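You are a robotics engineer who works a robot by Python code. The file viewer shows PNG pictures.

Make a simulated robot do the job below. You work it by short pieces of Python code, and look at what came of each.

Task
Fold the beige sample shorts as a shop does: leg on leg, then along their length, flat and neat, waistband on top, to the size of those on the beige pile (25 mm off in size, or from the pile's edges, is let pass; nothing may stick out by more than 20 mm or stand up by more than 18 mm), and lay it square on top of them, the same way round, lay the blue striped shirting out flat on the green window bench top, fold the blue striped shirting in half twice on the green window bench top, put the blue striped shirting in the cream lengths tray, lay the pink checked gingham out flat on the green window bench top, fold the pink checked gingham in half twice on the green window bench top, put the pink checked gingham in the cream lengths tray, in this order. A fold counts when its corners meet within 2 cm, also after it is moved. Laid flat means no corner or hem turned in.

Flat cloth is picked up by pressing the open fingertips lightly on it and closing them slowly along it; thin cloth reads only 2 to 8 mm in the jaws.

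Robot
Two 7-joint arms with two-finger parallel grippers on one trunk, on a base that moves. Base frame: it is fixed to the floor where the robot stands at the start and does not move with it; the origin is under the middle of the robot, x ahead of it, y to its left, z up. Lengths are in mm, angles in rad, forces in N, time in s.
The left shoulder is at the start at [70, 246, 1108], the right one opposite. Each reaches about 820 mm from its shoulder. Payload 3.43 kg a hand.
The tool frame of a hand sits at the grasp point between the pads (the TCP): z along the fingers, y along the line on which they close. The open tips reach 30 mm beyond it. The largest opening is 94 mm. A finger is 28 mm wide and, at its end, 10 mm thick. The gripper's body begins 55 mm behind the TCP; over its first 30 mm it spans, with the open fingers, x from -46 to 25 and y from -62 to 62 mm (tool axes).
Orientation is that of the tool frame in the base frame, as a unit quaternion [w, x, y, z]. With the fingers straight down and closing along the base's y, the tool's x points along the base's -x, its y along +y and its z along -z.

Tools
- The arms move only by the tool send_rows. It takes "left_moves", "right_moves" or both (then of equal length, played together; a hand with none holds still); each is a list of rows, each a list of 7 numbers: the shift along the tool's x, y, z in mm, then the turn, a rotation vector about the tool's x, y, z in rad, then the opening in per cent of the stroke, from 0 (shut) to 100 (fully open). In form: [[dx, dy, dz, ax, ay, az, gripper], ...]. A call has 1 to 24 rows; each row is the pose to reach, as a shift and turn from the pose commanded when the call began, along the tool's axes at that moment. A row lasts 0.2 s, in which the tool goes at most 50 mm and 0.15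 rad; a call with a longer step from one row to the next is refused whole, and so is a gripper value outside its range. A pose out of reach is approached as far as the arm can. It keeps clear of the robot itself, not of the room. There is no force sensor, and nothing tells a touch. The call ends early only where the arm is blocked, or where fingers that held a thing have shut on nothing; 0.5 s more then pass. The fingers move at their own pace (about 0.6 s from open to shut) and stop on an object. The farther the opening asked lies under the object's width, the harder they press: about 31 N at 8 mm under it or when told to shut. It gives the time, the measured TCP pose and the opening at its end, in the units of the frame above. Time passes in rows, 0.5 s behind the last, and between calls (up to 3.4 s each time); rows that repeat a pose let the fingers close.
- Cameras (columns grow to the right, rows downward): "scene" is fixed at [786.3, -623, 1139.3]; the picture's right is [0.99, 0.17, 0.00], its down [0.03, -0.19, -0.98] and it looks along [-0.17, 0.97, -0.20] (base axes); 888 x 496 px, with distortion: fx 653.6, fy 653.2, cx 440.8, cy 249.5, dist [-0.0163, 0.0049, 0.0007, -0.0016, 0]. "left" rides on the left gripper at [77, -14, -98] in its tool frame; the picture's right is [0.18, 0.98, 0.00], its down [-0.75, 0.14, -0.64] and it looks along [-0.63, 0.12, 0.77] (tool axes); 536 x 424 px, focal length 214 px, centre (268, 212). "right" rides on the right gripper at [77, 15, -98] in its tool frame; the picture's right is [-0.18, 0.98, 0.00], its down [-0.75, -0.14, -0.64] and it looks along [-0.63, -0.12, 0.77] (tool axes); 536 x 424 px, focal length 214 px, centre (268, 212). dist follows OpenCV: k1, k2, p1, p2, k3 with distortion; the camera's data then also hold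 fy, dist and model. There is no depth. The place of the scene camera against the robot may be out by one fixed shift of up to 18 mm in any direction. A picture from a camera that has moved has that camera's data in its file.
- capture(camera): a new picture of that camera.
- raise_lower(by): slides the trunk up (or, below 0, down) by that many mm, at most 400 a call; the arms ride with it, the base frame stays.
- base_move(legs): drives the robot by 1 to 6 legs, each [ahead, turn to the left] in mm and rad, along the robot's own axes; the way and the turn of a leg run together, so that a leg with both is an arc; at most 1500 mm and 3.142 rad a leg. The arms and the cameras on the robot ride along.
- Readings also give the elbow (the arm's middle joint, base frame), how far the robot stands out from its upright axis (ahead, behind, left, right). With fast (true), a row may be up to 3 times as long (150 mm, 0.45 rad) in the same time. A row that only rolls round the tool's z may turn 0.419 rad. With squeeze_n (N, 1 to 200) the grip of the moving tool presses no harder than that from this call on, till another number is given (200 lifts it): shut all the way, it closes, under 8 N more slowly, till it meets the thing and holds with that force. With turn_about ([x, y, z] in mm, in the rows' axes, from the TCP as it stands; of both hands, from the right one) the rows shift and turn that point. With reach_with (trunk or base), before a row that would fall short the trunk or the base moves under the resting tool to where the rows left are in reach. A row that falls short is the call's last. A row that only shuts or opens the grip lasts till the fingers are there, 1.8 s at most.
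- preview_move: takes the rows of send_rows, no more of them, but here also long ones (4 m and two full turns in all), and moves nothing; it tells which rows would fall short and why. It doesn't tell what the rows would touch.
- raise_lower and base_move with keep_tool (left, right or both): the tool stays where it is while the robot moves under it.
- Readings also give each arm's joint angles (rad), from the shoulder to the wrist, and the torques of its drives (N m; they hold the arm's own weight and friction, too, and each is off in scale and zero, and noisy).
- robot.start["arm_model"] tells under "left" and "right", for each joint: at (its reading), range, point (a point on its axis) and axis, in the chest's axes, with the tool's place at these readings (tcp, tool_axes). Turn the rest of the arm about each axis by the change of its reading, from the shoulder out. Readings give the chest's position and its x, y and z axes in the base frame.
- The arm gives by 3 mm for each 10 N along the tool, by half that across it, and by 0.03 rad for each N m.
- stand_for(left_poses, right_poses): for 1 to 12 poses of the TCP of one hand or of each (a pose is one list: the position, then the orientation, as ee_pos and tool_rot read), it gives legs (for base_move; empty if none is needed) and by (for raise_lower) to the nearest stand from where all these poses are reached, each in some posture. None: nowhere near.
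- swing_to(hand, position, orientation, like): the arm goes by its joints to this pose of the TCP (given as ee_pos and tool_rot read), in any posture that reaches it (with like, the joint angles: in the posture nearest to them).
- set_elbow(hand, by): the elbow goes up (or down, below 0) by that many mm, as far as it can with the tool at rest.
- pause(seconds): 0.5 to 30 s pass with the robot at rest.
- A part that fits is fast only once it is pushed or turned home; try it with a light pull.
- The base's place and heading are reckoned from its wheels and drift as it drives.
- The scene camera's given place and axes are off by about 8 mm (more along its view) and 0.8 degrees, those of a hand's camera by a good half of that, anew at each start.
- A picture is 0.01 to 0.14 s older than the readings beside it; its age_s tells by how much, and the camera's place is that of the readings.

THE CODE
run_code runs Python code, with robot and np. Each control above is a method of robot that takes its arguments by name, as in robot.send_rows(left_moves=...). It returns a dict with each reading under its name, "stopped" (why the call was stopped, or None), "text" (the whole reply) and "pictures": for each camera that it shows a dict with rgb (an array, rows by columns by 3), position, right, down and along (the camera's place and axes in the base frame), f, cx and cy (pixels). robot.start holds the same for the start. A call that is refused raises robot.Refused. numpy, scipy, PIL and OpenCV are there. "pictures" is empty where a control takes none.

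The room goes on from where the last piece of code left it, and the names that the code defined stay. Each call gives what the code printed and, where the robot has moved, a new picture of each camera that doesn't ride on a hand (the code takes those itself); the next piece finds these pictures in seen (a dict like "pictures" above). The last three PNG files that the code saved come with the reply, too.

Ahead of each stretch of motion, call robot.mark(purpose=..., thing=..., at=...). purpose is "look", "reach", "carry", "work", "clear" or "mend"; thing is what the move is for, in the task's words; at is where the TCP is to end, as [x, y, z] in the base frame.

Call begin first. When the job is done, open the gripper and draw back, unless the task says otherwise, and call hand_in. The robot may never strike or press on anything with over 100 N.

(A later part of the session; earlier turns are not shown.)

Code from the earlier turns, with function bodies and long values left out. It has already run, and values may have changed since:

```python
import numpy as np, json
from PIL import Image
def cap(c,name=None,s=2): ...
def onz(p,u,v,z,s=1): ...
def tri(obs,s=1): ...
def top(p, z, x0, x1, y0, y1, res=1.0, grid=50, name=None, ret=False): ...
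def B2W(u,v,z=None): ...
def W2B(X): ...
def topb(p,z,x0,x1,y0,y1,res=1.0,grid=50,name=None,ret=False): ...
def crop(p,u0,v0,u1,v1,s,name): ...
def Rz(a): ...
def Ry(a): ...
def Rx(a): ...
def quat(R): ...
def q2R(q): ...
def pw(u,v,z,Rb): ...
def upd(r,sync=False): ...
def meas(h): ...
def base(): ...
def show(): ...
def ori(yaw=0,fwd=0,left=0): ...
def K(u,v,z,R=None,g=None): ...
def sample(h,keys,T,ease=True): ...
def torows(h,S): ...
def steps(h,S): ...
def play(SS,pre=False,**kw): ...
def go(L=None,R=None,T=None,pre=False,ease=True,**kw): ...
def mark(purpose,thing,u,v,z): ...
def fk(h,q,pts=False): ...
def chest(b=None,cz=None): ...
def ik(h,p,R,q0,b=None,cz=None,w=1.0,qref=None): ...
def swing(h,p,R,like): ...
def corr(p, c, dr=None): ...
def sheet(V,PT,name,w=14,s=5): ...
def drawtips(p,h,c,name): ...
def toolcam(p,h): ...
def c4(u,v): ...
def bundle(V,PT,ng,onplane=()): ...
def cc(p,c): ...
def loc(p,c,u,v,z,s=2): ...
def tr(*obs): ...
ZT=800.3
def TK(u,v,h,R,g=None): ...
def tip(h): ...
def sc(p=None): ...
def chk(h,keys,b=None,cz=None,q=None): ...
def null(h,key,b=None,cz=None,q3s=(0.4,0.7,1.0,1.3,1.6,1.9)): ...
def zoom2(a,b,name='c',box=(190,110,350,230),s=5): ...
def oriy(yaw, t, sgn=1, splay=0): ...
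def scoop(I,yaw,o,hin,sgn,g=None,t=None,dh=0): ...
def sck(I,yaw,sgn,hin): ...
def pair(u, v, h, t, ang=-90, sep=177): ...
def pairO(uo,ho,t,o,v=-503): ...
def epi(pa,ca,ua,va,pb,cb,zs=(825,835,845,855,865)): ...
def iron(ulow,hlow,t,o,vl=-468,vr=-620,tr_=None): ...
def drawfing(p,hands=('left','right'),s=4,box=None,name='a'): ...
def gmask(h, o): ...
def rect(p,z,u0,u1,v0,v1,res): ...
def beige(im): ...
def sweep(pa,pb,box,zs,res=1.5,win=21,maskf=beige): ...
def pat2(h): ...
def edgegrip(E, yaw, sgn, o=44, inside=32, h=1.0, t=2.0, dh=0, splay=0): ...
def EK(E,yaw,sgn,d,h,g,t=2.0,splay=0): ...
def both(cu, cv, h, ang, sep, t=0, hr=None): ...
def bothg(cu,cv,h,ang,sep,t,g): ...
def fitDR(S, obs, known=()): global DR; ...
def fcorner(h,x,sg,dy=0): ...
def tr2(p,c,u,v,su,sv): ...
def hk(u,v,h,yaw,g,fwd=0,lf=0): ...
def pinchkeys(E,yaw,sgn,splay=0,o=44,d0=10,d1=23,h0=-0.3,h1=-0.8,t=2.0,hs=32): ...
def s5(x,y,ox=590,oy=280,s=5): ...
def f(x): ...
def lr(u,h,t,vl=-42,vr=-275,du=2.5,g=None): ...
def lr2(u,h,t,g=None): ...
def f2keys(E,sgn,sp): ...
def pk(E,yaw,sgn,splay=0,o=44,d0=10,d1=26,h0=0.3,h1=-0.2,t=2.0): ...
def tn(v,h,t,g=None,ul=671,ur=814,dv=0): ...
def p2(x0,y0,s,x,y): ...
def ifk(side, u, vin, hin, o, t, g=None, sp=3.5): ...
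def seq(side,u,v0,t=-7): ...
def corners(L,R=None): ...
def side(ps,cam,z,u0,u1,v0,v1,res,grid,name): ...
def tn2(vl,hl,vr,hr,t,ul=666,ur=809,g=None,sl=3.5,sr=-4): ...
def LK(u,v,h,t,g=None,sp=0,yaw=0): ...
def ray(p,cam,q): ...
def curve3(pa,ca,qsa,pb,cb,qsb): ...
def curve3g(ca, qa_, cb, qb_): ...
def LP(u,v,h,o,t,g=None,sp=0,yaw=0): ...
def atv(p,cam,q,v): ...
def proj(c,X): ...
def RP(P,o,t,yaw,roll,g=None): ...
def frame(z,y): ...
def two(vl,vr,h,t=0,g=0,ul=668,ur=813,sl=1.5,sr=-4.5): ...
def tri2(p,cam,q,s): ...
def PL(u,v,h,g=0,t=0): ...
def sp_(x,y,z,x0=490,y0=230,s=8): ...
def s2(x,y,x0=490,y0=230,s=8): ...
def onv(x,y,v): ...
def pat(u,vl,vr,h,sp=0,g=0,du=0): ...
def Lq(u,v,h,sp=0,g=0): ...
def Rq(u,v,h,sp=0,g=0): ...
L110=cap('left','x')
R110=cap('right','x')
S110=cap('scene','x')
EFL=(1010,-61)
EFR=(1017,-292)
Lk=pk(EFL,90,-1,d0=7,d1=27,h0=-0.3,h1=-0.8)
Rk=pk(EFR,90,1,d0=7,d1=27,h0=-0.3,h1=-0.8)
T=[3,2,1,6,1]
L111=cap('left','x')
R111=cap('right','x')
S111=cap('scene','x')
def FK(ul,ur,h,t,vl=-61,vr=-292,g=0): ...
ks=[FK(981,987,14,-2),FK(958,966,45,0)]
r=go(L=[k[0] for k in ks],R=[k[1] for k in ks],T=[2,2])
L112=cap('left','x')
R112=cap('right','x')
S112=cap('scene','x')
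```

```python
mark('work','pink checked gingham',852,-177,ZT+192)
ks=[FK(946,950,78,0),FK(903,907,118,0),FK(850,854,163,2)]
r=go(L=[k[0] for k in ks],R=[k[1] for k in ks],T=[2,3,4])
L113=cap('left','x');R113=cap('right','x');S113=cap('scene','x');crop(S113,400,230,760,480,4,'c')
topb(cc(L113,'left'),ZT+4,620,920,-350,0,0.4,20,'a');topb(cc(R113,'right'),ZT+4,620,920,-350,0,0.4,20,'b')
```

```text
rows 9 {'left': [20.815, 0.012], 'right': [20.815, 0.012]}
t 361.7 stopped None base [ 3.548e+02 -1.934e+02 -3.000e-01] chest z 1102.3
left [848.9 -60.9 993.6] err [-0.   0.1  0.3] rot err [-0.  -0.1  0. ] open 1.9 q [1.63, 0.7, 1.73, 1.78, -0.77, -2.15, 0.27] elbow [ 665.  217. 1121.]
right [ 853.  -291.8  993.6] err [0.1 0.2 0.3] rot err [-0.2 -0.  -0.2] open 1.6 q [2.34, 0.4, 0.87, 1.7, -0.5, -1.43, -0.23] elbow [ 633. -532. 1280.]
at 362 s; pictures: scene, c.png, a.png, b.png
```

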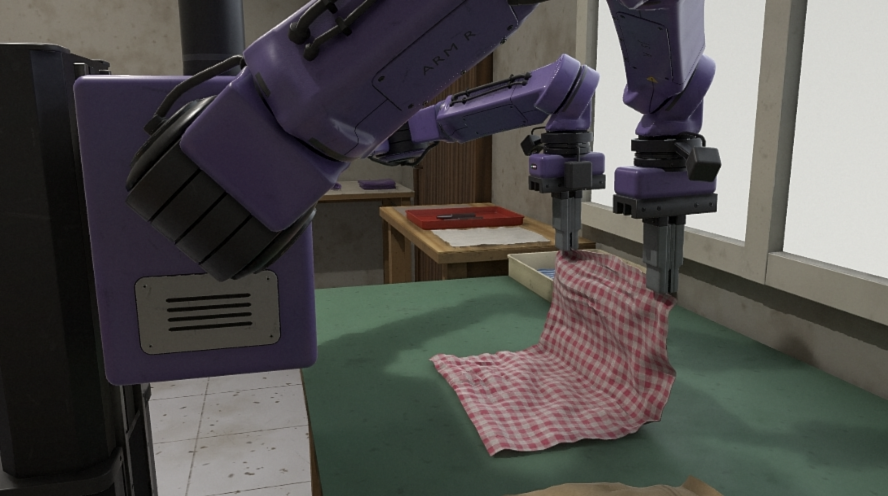

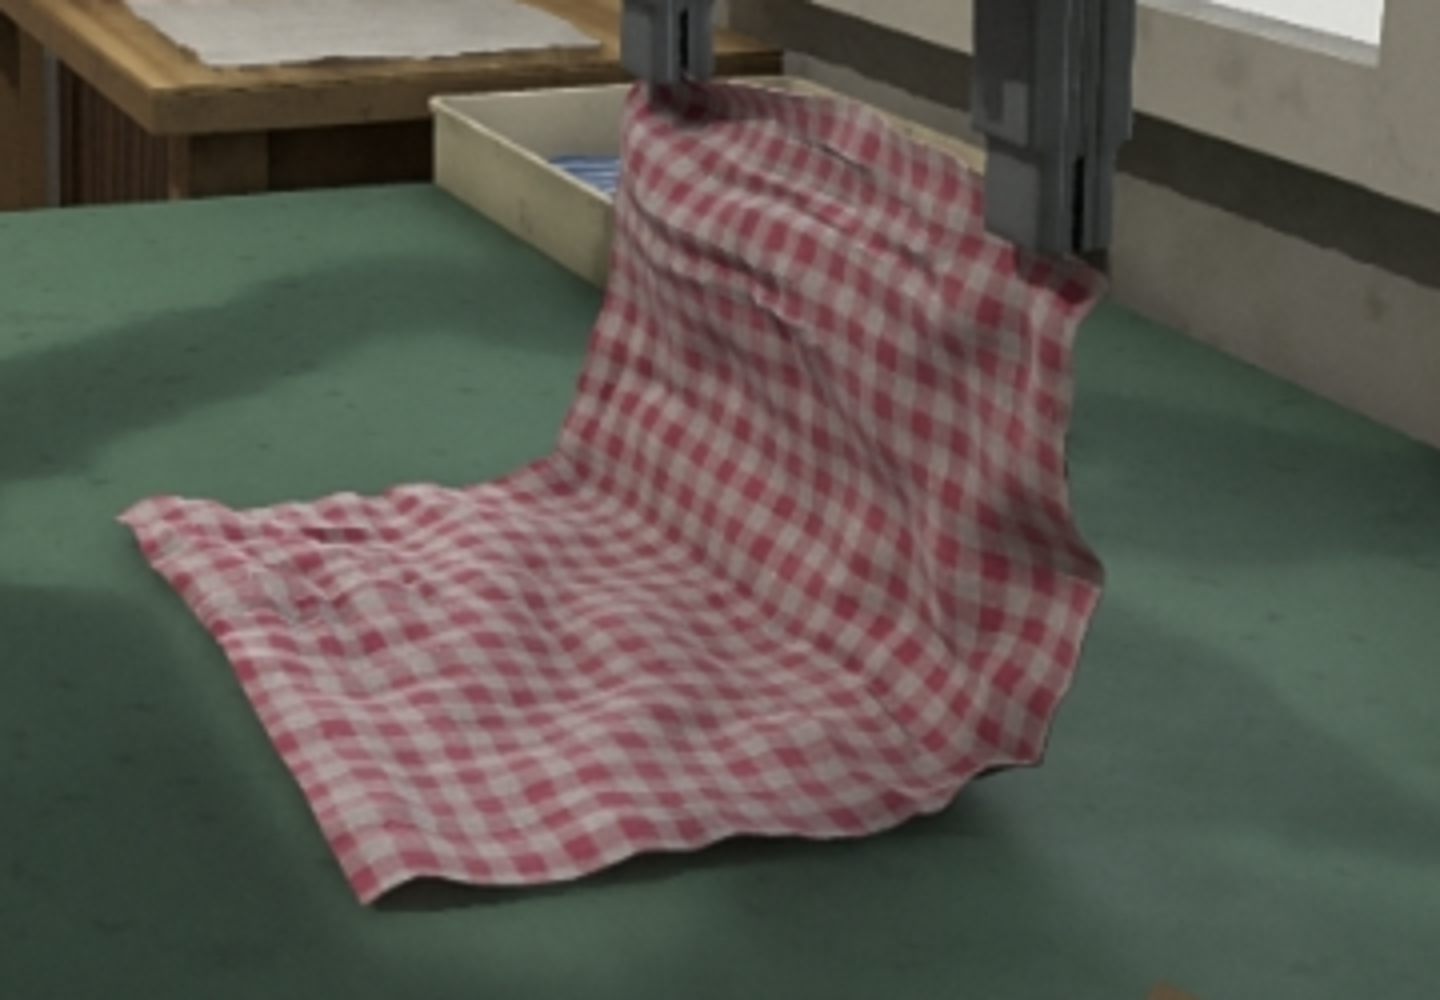

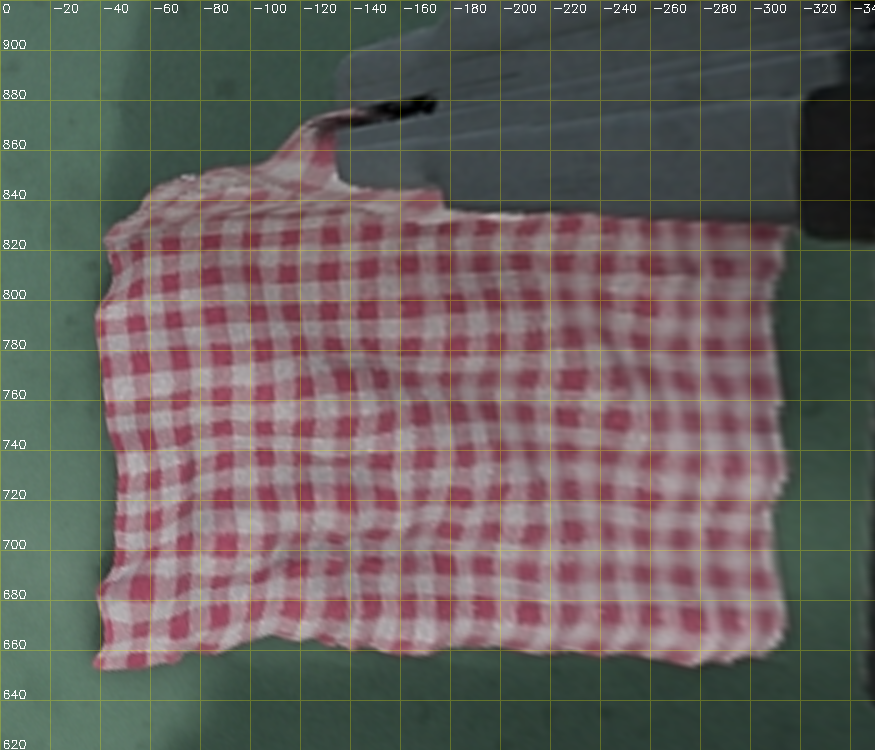

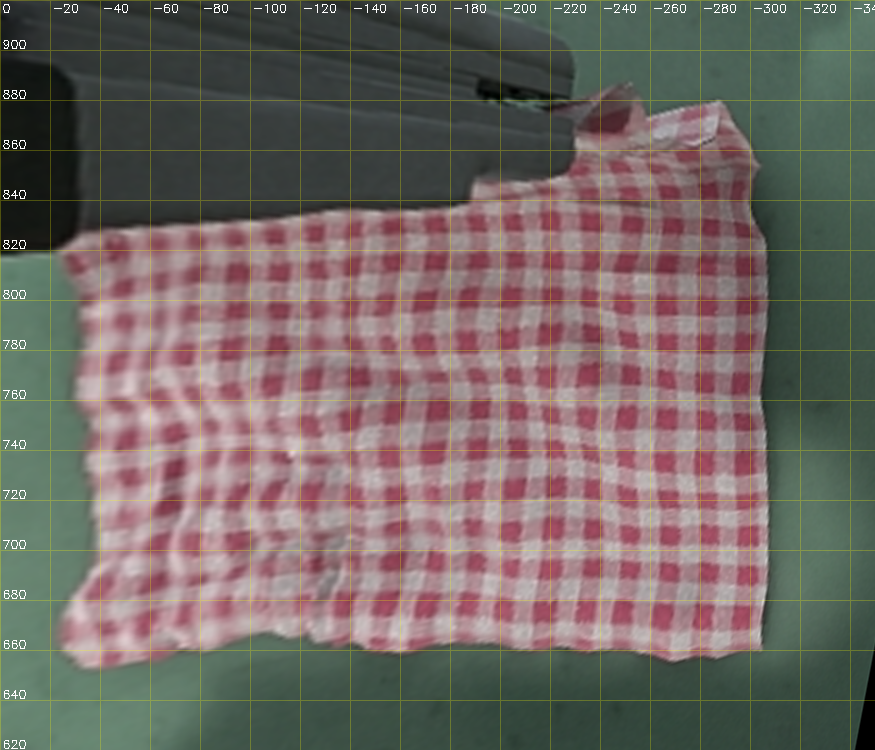

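```python
mark('work','pink checked gingham',683,-170,ZT+72)
ks=[FK(800,804,152,3,-59,-288),FK(738,742,104,3,-57,-285),FK(681,685,42,1,-56,-283)]
r=go(L=[k[0] for k in ks],R=[k[1] for k in ks],T=[3,4,5],pre=True)
if 'short' not in r['text']: r=go(L=[k[0] for k in ks],R=[k[1] for k in ks],T=[3,4,5])
L114=cap('left','x');R114=cap('right','x');S114=cap('scene','x');crop(S114,400,310,680,480,6,'c')
topb(cc(L114,'left'),ZT+6,620,880,-200,0,0.25,20,'a');topb(cc(R114,'right'),ZT+6,620,880,-350,-150,0.25,20,'b')
```

```text
rows 12 {'left': [20.864, 0.01], 'right': [20.87, 0.01]}
every row is in reach
rows 12 {'left': [20.864, 0.01], 'right': [20.87, 0.01]}
t 365.0 stopped None base [ 3.548e+02 -1.934e+02 -3.000e-01] chest z 1104.0
left [680.6 -55.6 872.5] err [0.1 0.4 0.2] rot err [-0.1 -0.1  0. ] open 1.9 q [1.36, 0.96, 1.61, 2.42, -1.15, -1.91, 0.51] elbow [ 611.  274. 1066.]
right [ 684.  -283.   872.5] err [-0.5  0.   0.2] rot err [ 0.2  0.  -0. ] open 1.6 q [2.38, 0.38, 0.75, 2.33, -0.97, -0.92, 0.16] elbow [ 629. -527. 1288.]
at 365 s; pictures: scene, c.png, a.png, b.png
```

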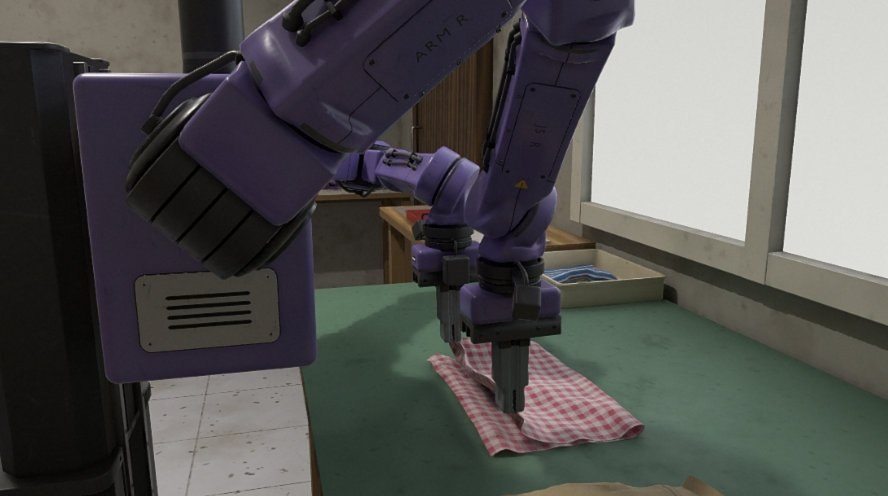

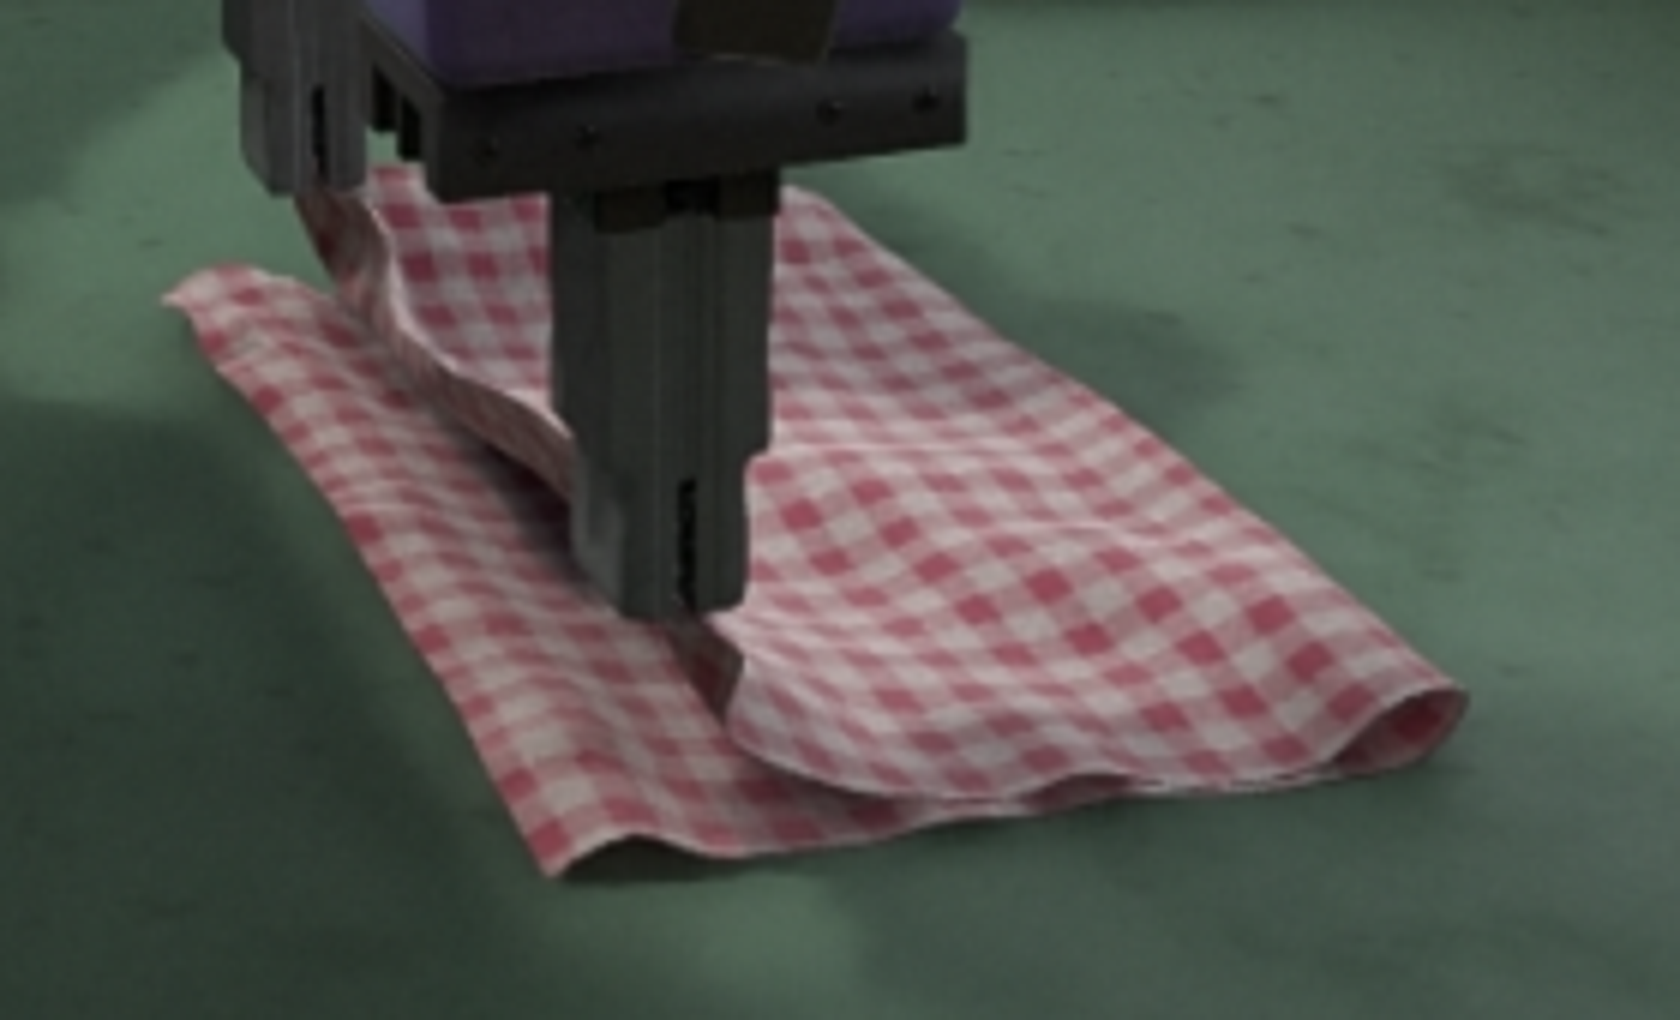

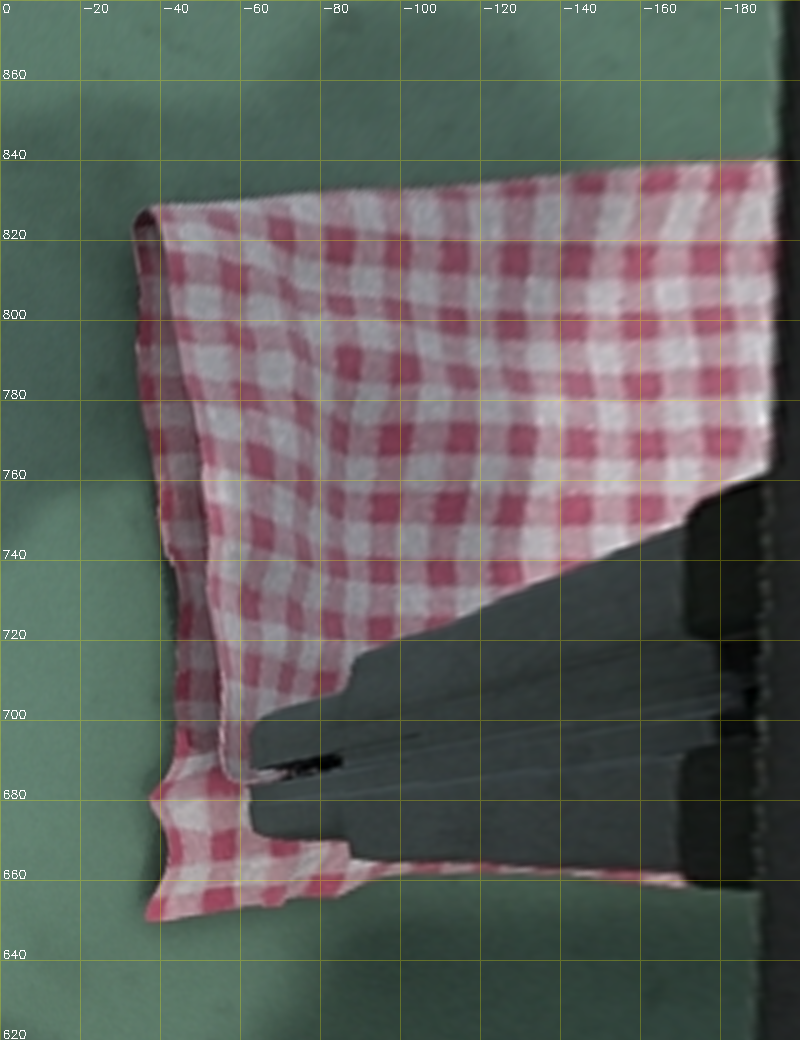

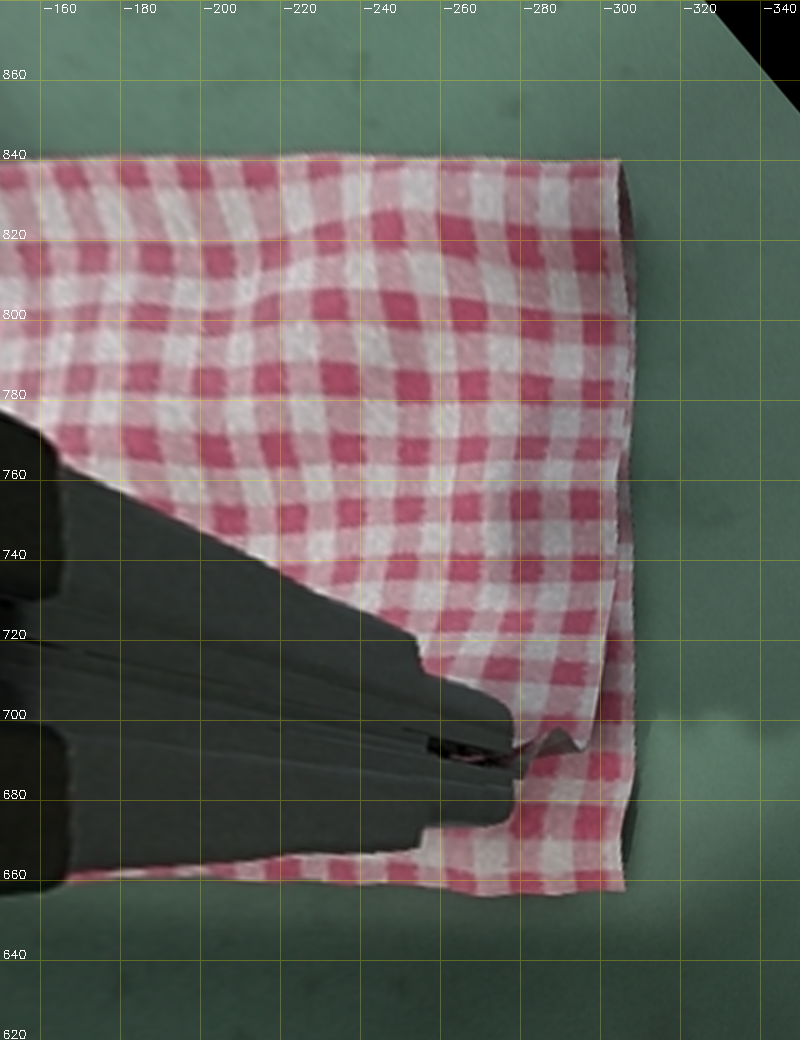

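```python
ks=[FK(664,669,24,-1,-55,-283),FK(655,660,8,-3,-55,-283)]
rel=[FK(648,653,8,-3,-55,-283,g=16),FK(649,653,32,-4,-55,-283,g=22),FK(690,700,90,0,-62,-283,g=36)]
r=go(L=[k[0] for k in ks+rel],R=[k[1] for k in ks+rel],T=[2,3,2,2,3],pre=True)
if 'short' not in r['text']:
    mark('work','pink checked gingham',658,-170,ZT+38)
    r=go(L=[k[0] for k in ks],R=[k[1] for k in ks],T=[2,3])
    mark('clear','pink checked gingham',695,-172,ZT+120)
    r=go(L=[k[0] for k in rel],R=[k[1] for k in rel],T=[2,2,3])
L115=cap('left','x');R115=cap('right','x');S115=cap('scene','x');crop(S115,400,310,680,480,6,'c')
topb(cc(L115,'left'),ZT+6,620,880,-200,0,0.25,20,'a');topb(cc(R115,'right'),ZT+6,620,880,-350,-150,0.25,20,'b')
```

```text
rows 12 {'left': [28.942, 0.029], 'right': [30.602, 0.029]}
every row is in reach
rows 5 {'left': [12.194, 0.018], 'right': [11.907, 0.018]}
t 366.5 stopped None base [ 3.548e+02 -1.934e+02 -3.000e-01] chest z 1104.0
left [657.8 -54.7 838.5] err [1.2 0.3 0.2] rot err [-0.2 -0.1  0.1] open 1.9 q [1.29, 0.97, 1.55, 2.43, -1.23, -1.85, 0.49] elbow [ 606.  275. 1052.]
right [ 662.1 -282.8  838.9] err [0.6 0.2 0.6] rot err [-0.2 -0.1 -0.1] open 1.6 q [2.3, 0.32, 0.72, 2.33, -1.03, -0.85, 0.19] elbow [ 648. -511. 1273.]
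rows 7 {'left': [28.942, 0.029], 'right': [30.602, 0.029]}
t 368.5 stopped None base [ 3.548e+02 -1.934e+02 -3.000e-01] chest z 1103.5
left [690.1 -61.9 920.5] err [0.1 0.1 0.2] rot err [-0.2 -0.1  0.1] open 35.6 q [1.49, 0.92, 1.67, 2.38, -0.92, -1.99, 0.55] elbow [ 622.  267. 1091.]
right [ 699.7 -283.   921.1] err [-0.3  0.   0.8] rot err [0.1 0.1 0. ] open 35.6 q [2.45, 0.46, 0.82, 2.28, -0.75, -1.09, 0.06] elbow [ 609. -547. 1298.]
at 368 s; pictures: scene, c.png, a.png, b.png
```

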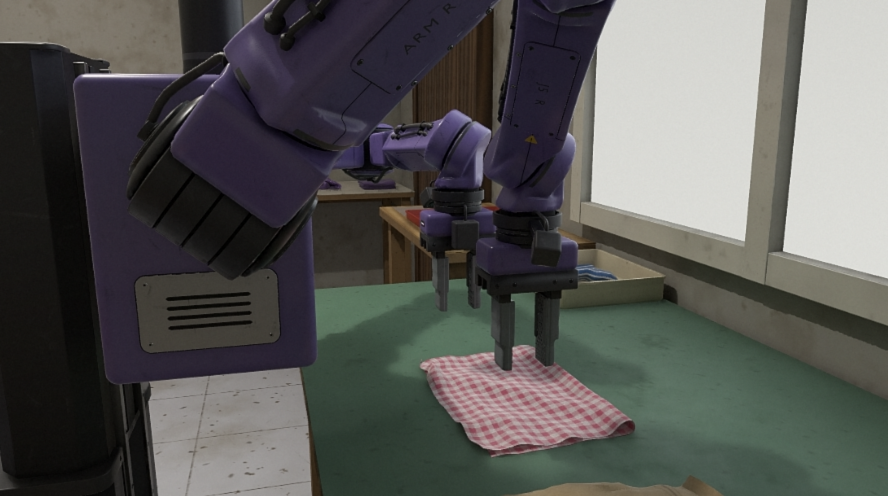

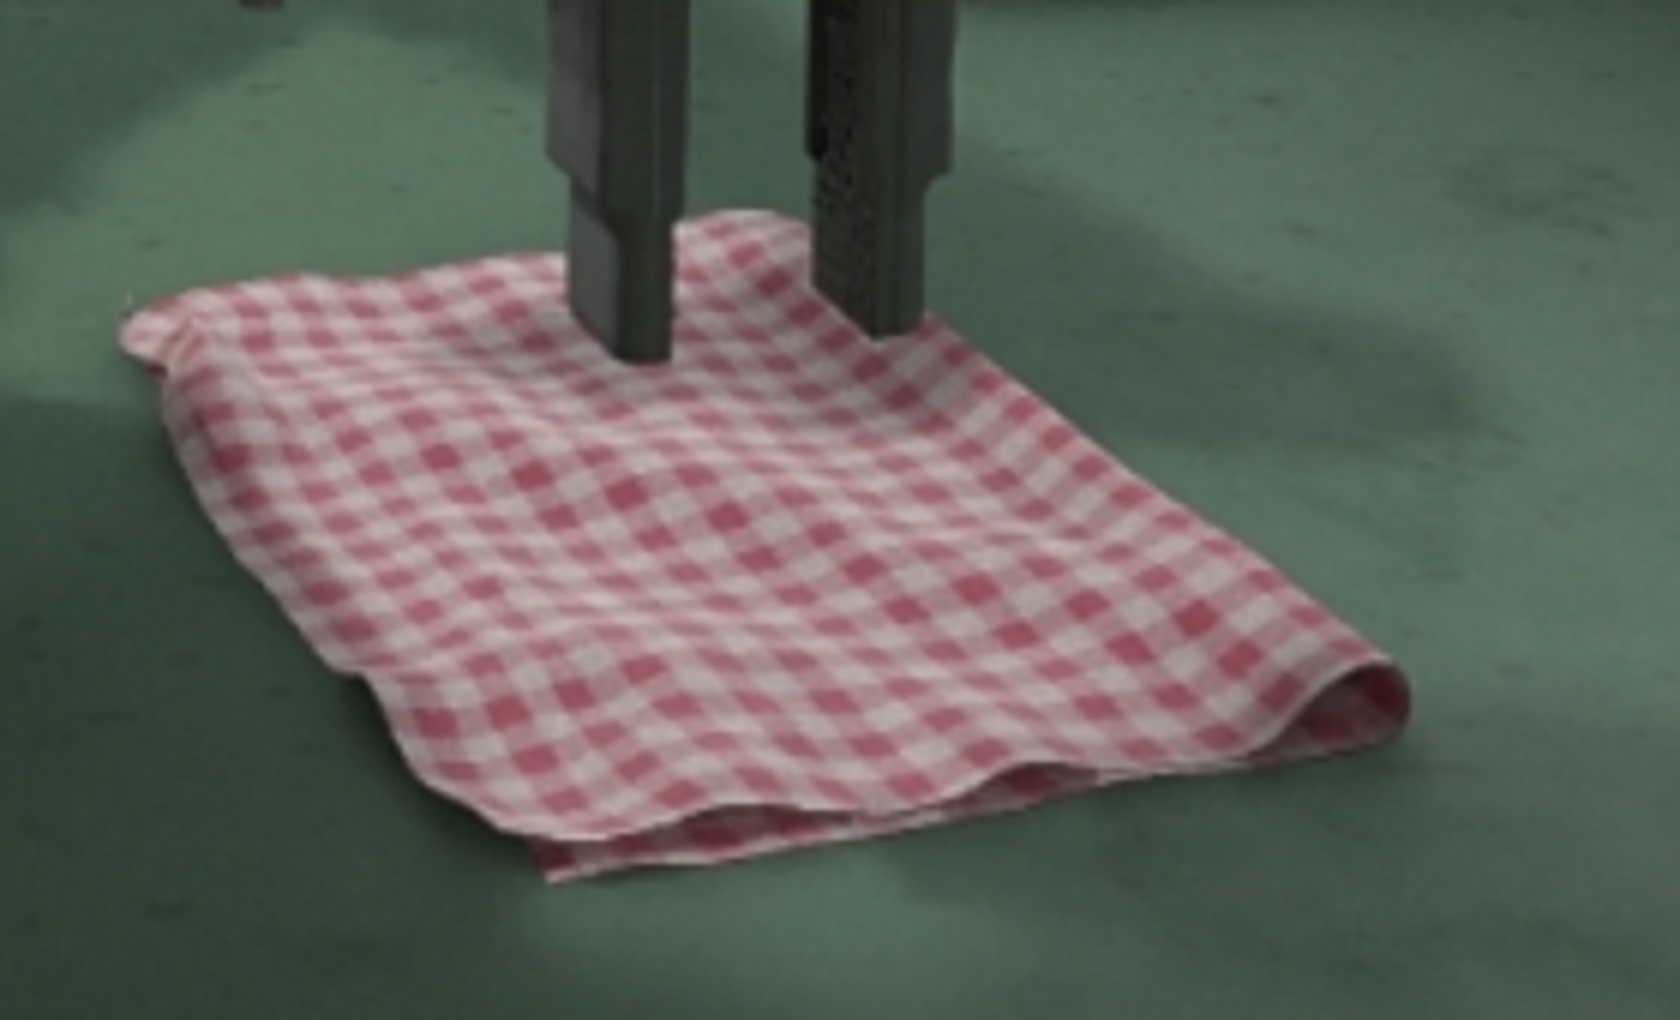

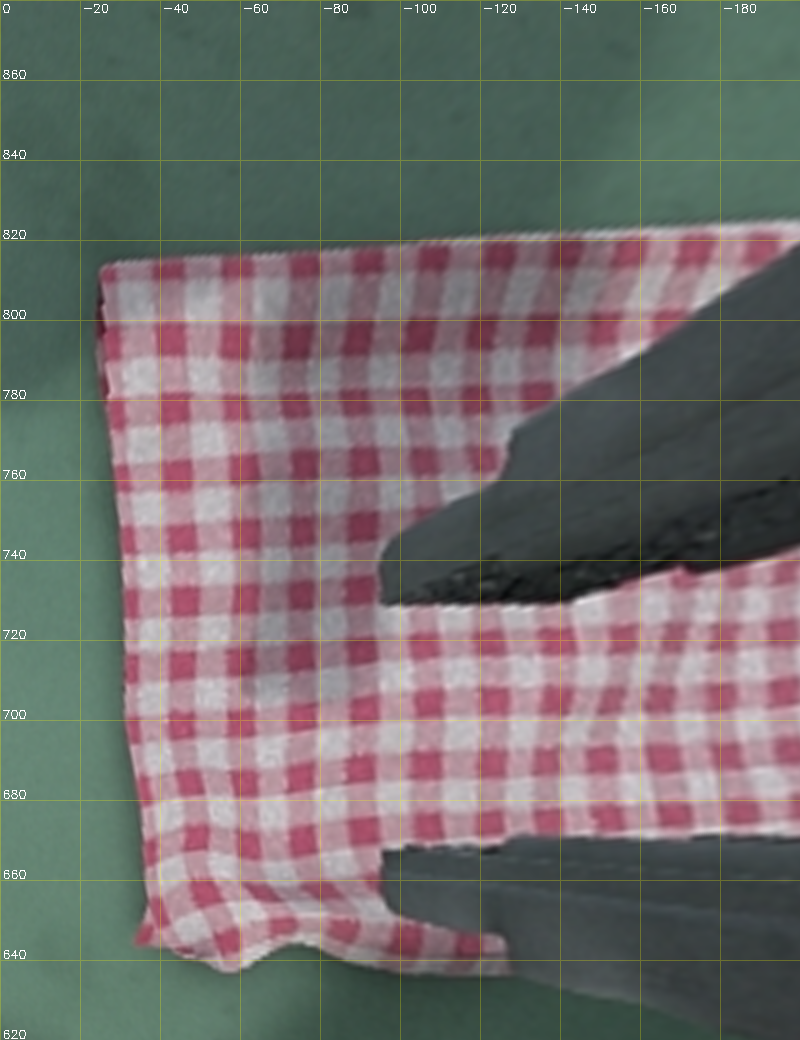

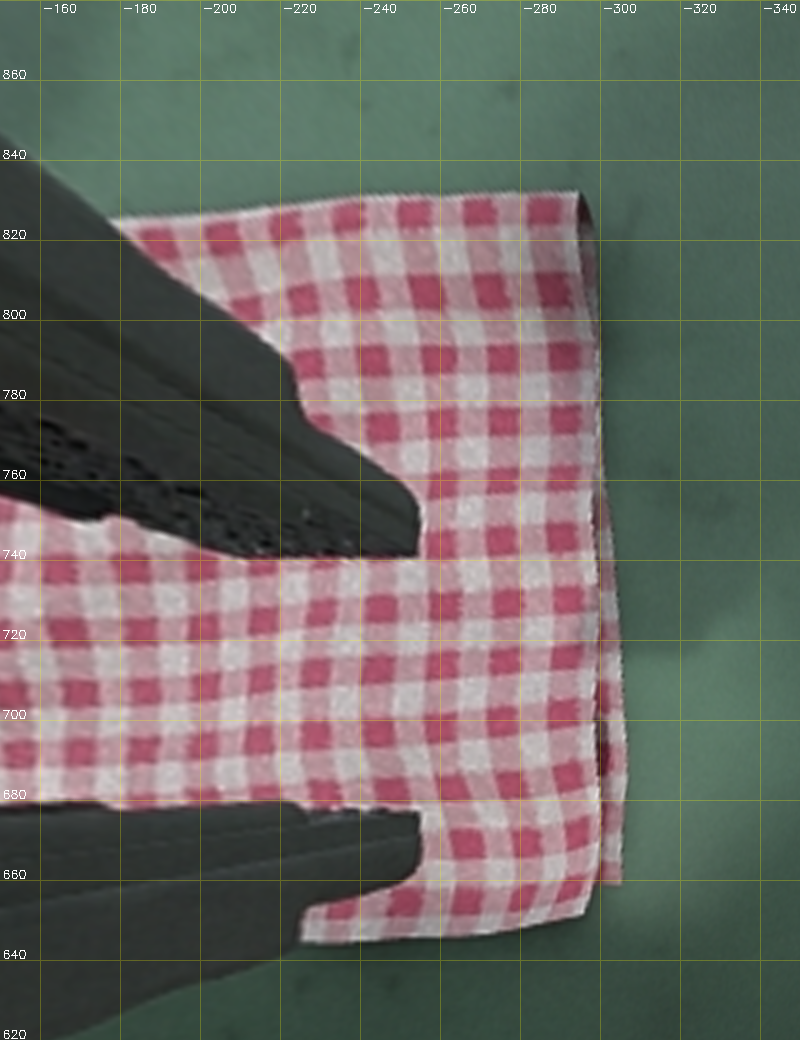

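```python
crop(S115,410,345,460,390,24,'a');crop(S115,455,415,535,465,18,'b')
im1=Image.fromarray(L115['rgb']).crop((170,90,260,170)).resize((900,800),Image.BICUBIC)
im2=Image.fromarray(R115['rgb']).crop((270,80,360,160)).resize((900,800),Image.BICUBIC)
im=Image.new('RGB',(1800,800));im.paste(im1,(0,0));im.paste(im2,(900,0));im.save('c.png')
```

```text
at 368 s; pictures: a.png, b.png, c.png
```

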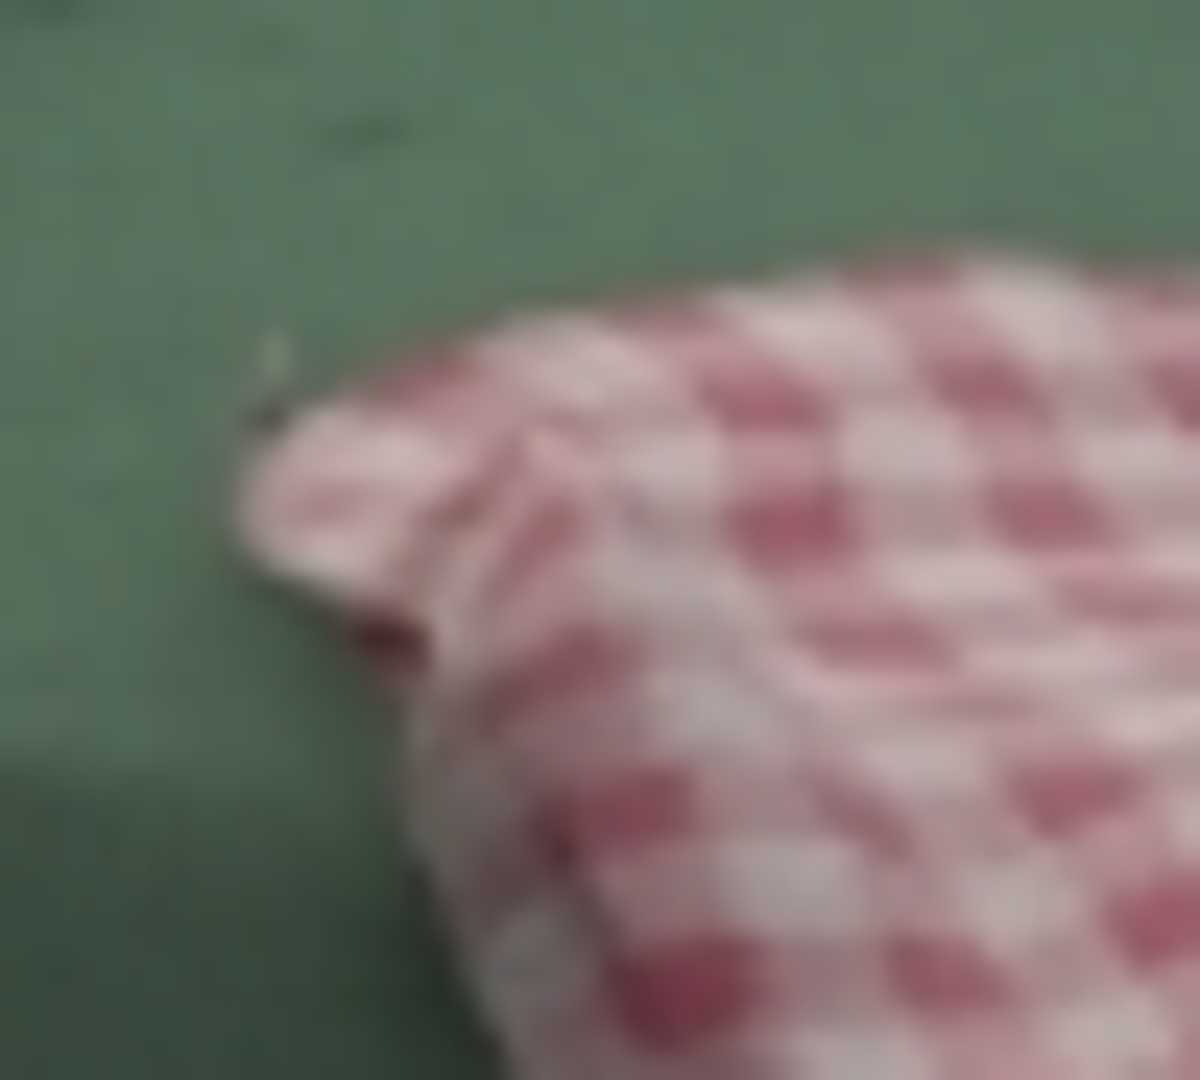

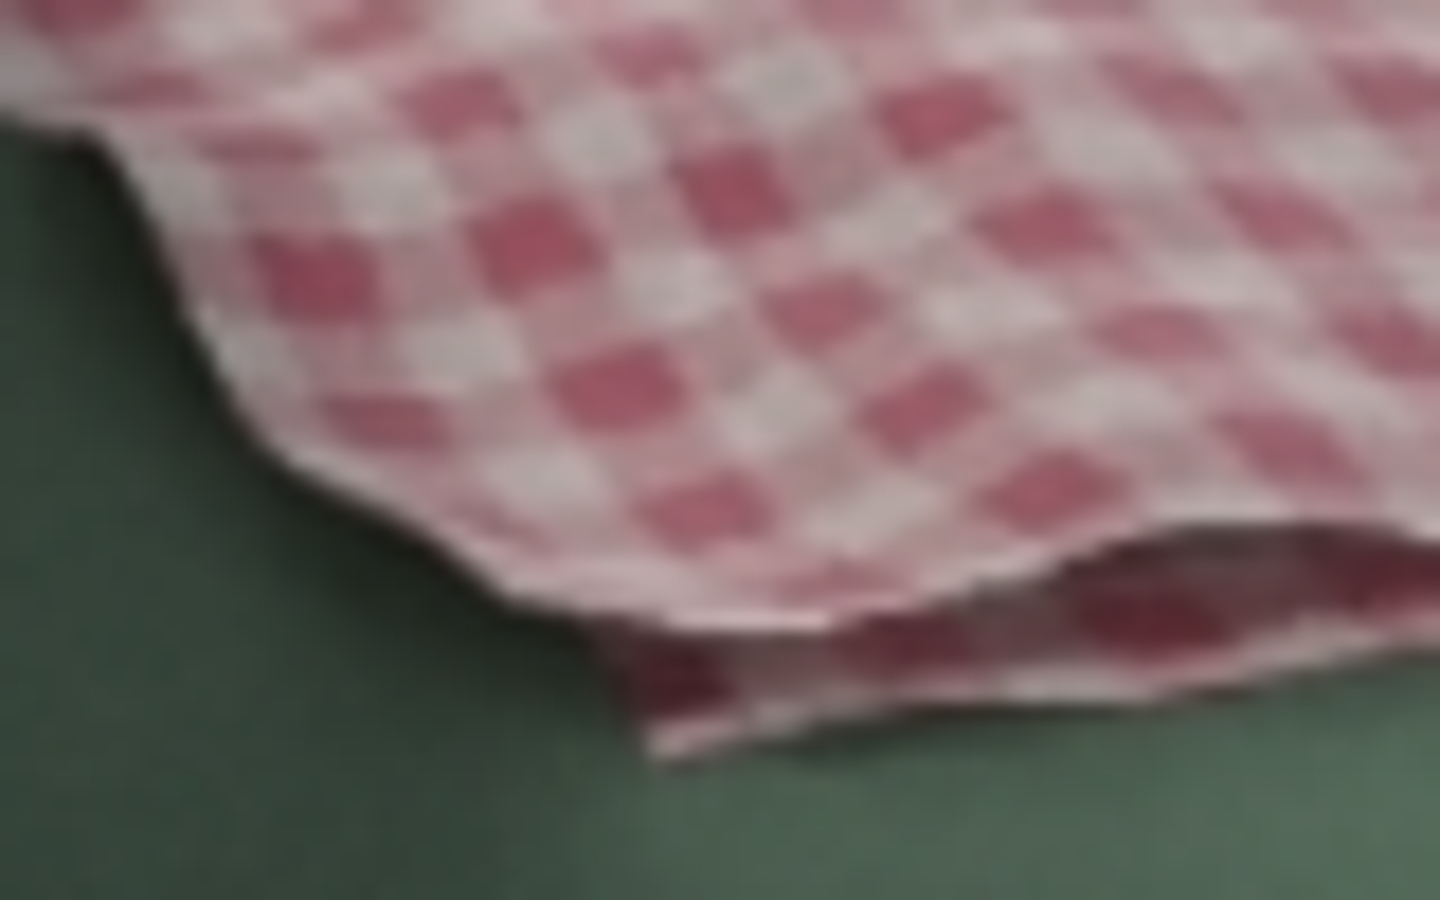

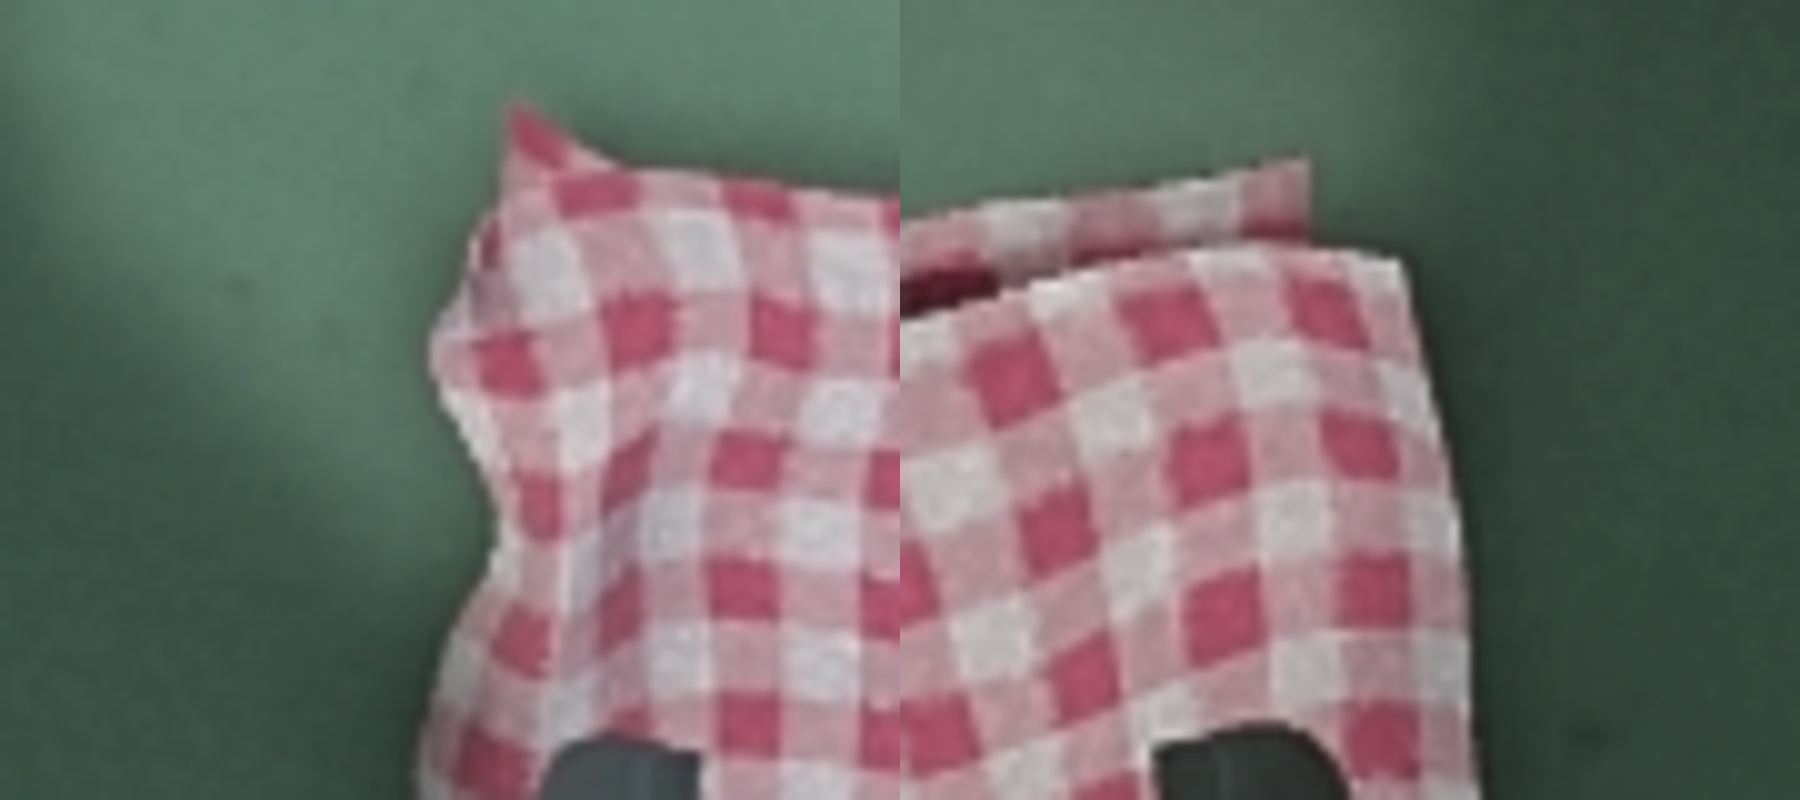

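```python
a=tri2(R115,'right',p2(270,80,10,408,158),(455+655/18,415+762/18));b=tri2(R115,'right',p2(270,80,10,502,260),(455+512/18,415+598/18))
print(a,b,np.linalg.norm(a[0]-b[0]))
print(loc(L115,'left',*p2(170,90,10,515,100),ZT+4),loc(L115,'left',*p2(170,90,10,490,215),ZT+12),tri2(L115,'left',p2(170,90,10,490,215),(410+275/24,345+340/24)))
topb(cc(R115,'right'),ZT+3,630,860,-330,-230,0.16,10,'a');topb(cc(L115,'left'),ZT+3,620,850,-110,-10,0.16,10,'b')
```

```text
(array([ 656.8, -302.5,  796.9]), [0.7, 0.7]) (array([ 650.3, -294.7,  804.3]), [0.5, 0.5]) 12.563836993530273
[644.1 -33.7 804.3] [643.5 -41.7 812.3] (array([640.8, -41.2, 812. ]), [2.7, 2.7])
at 368 s; pictures: a.png, b.png
```

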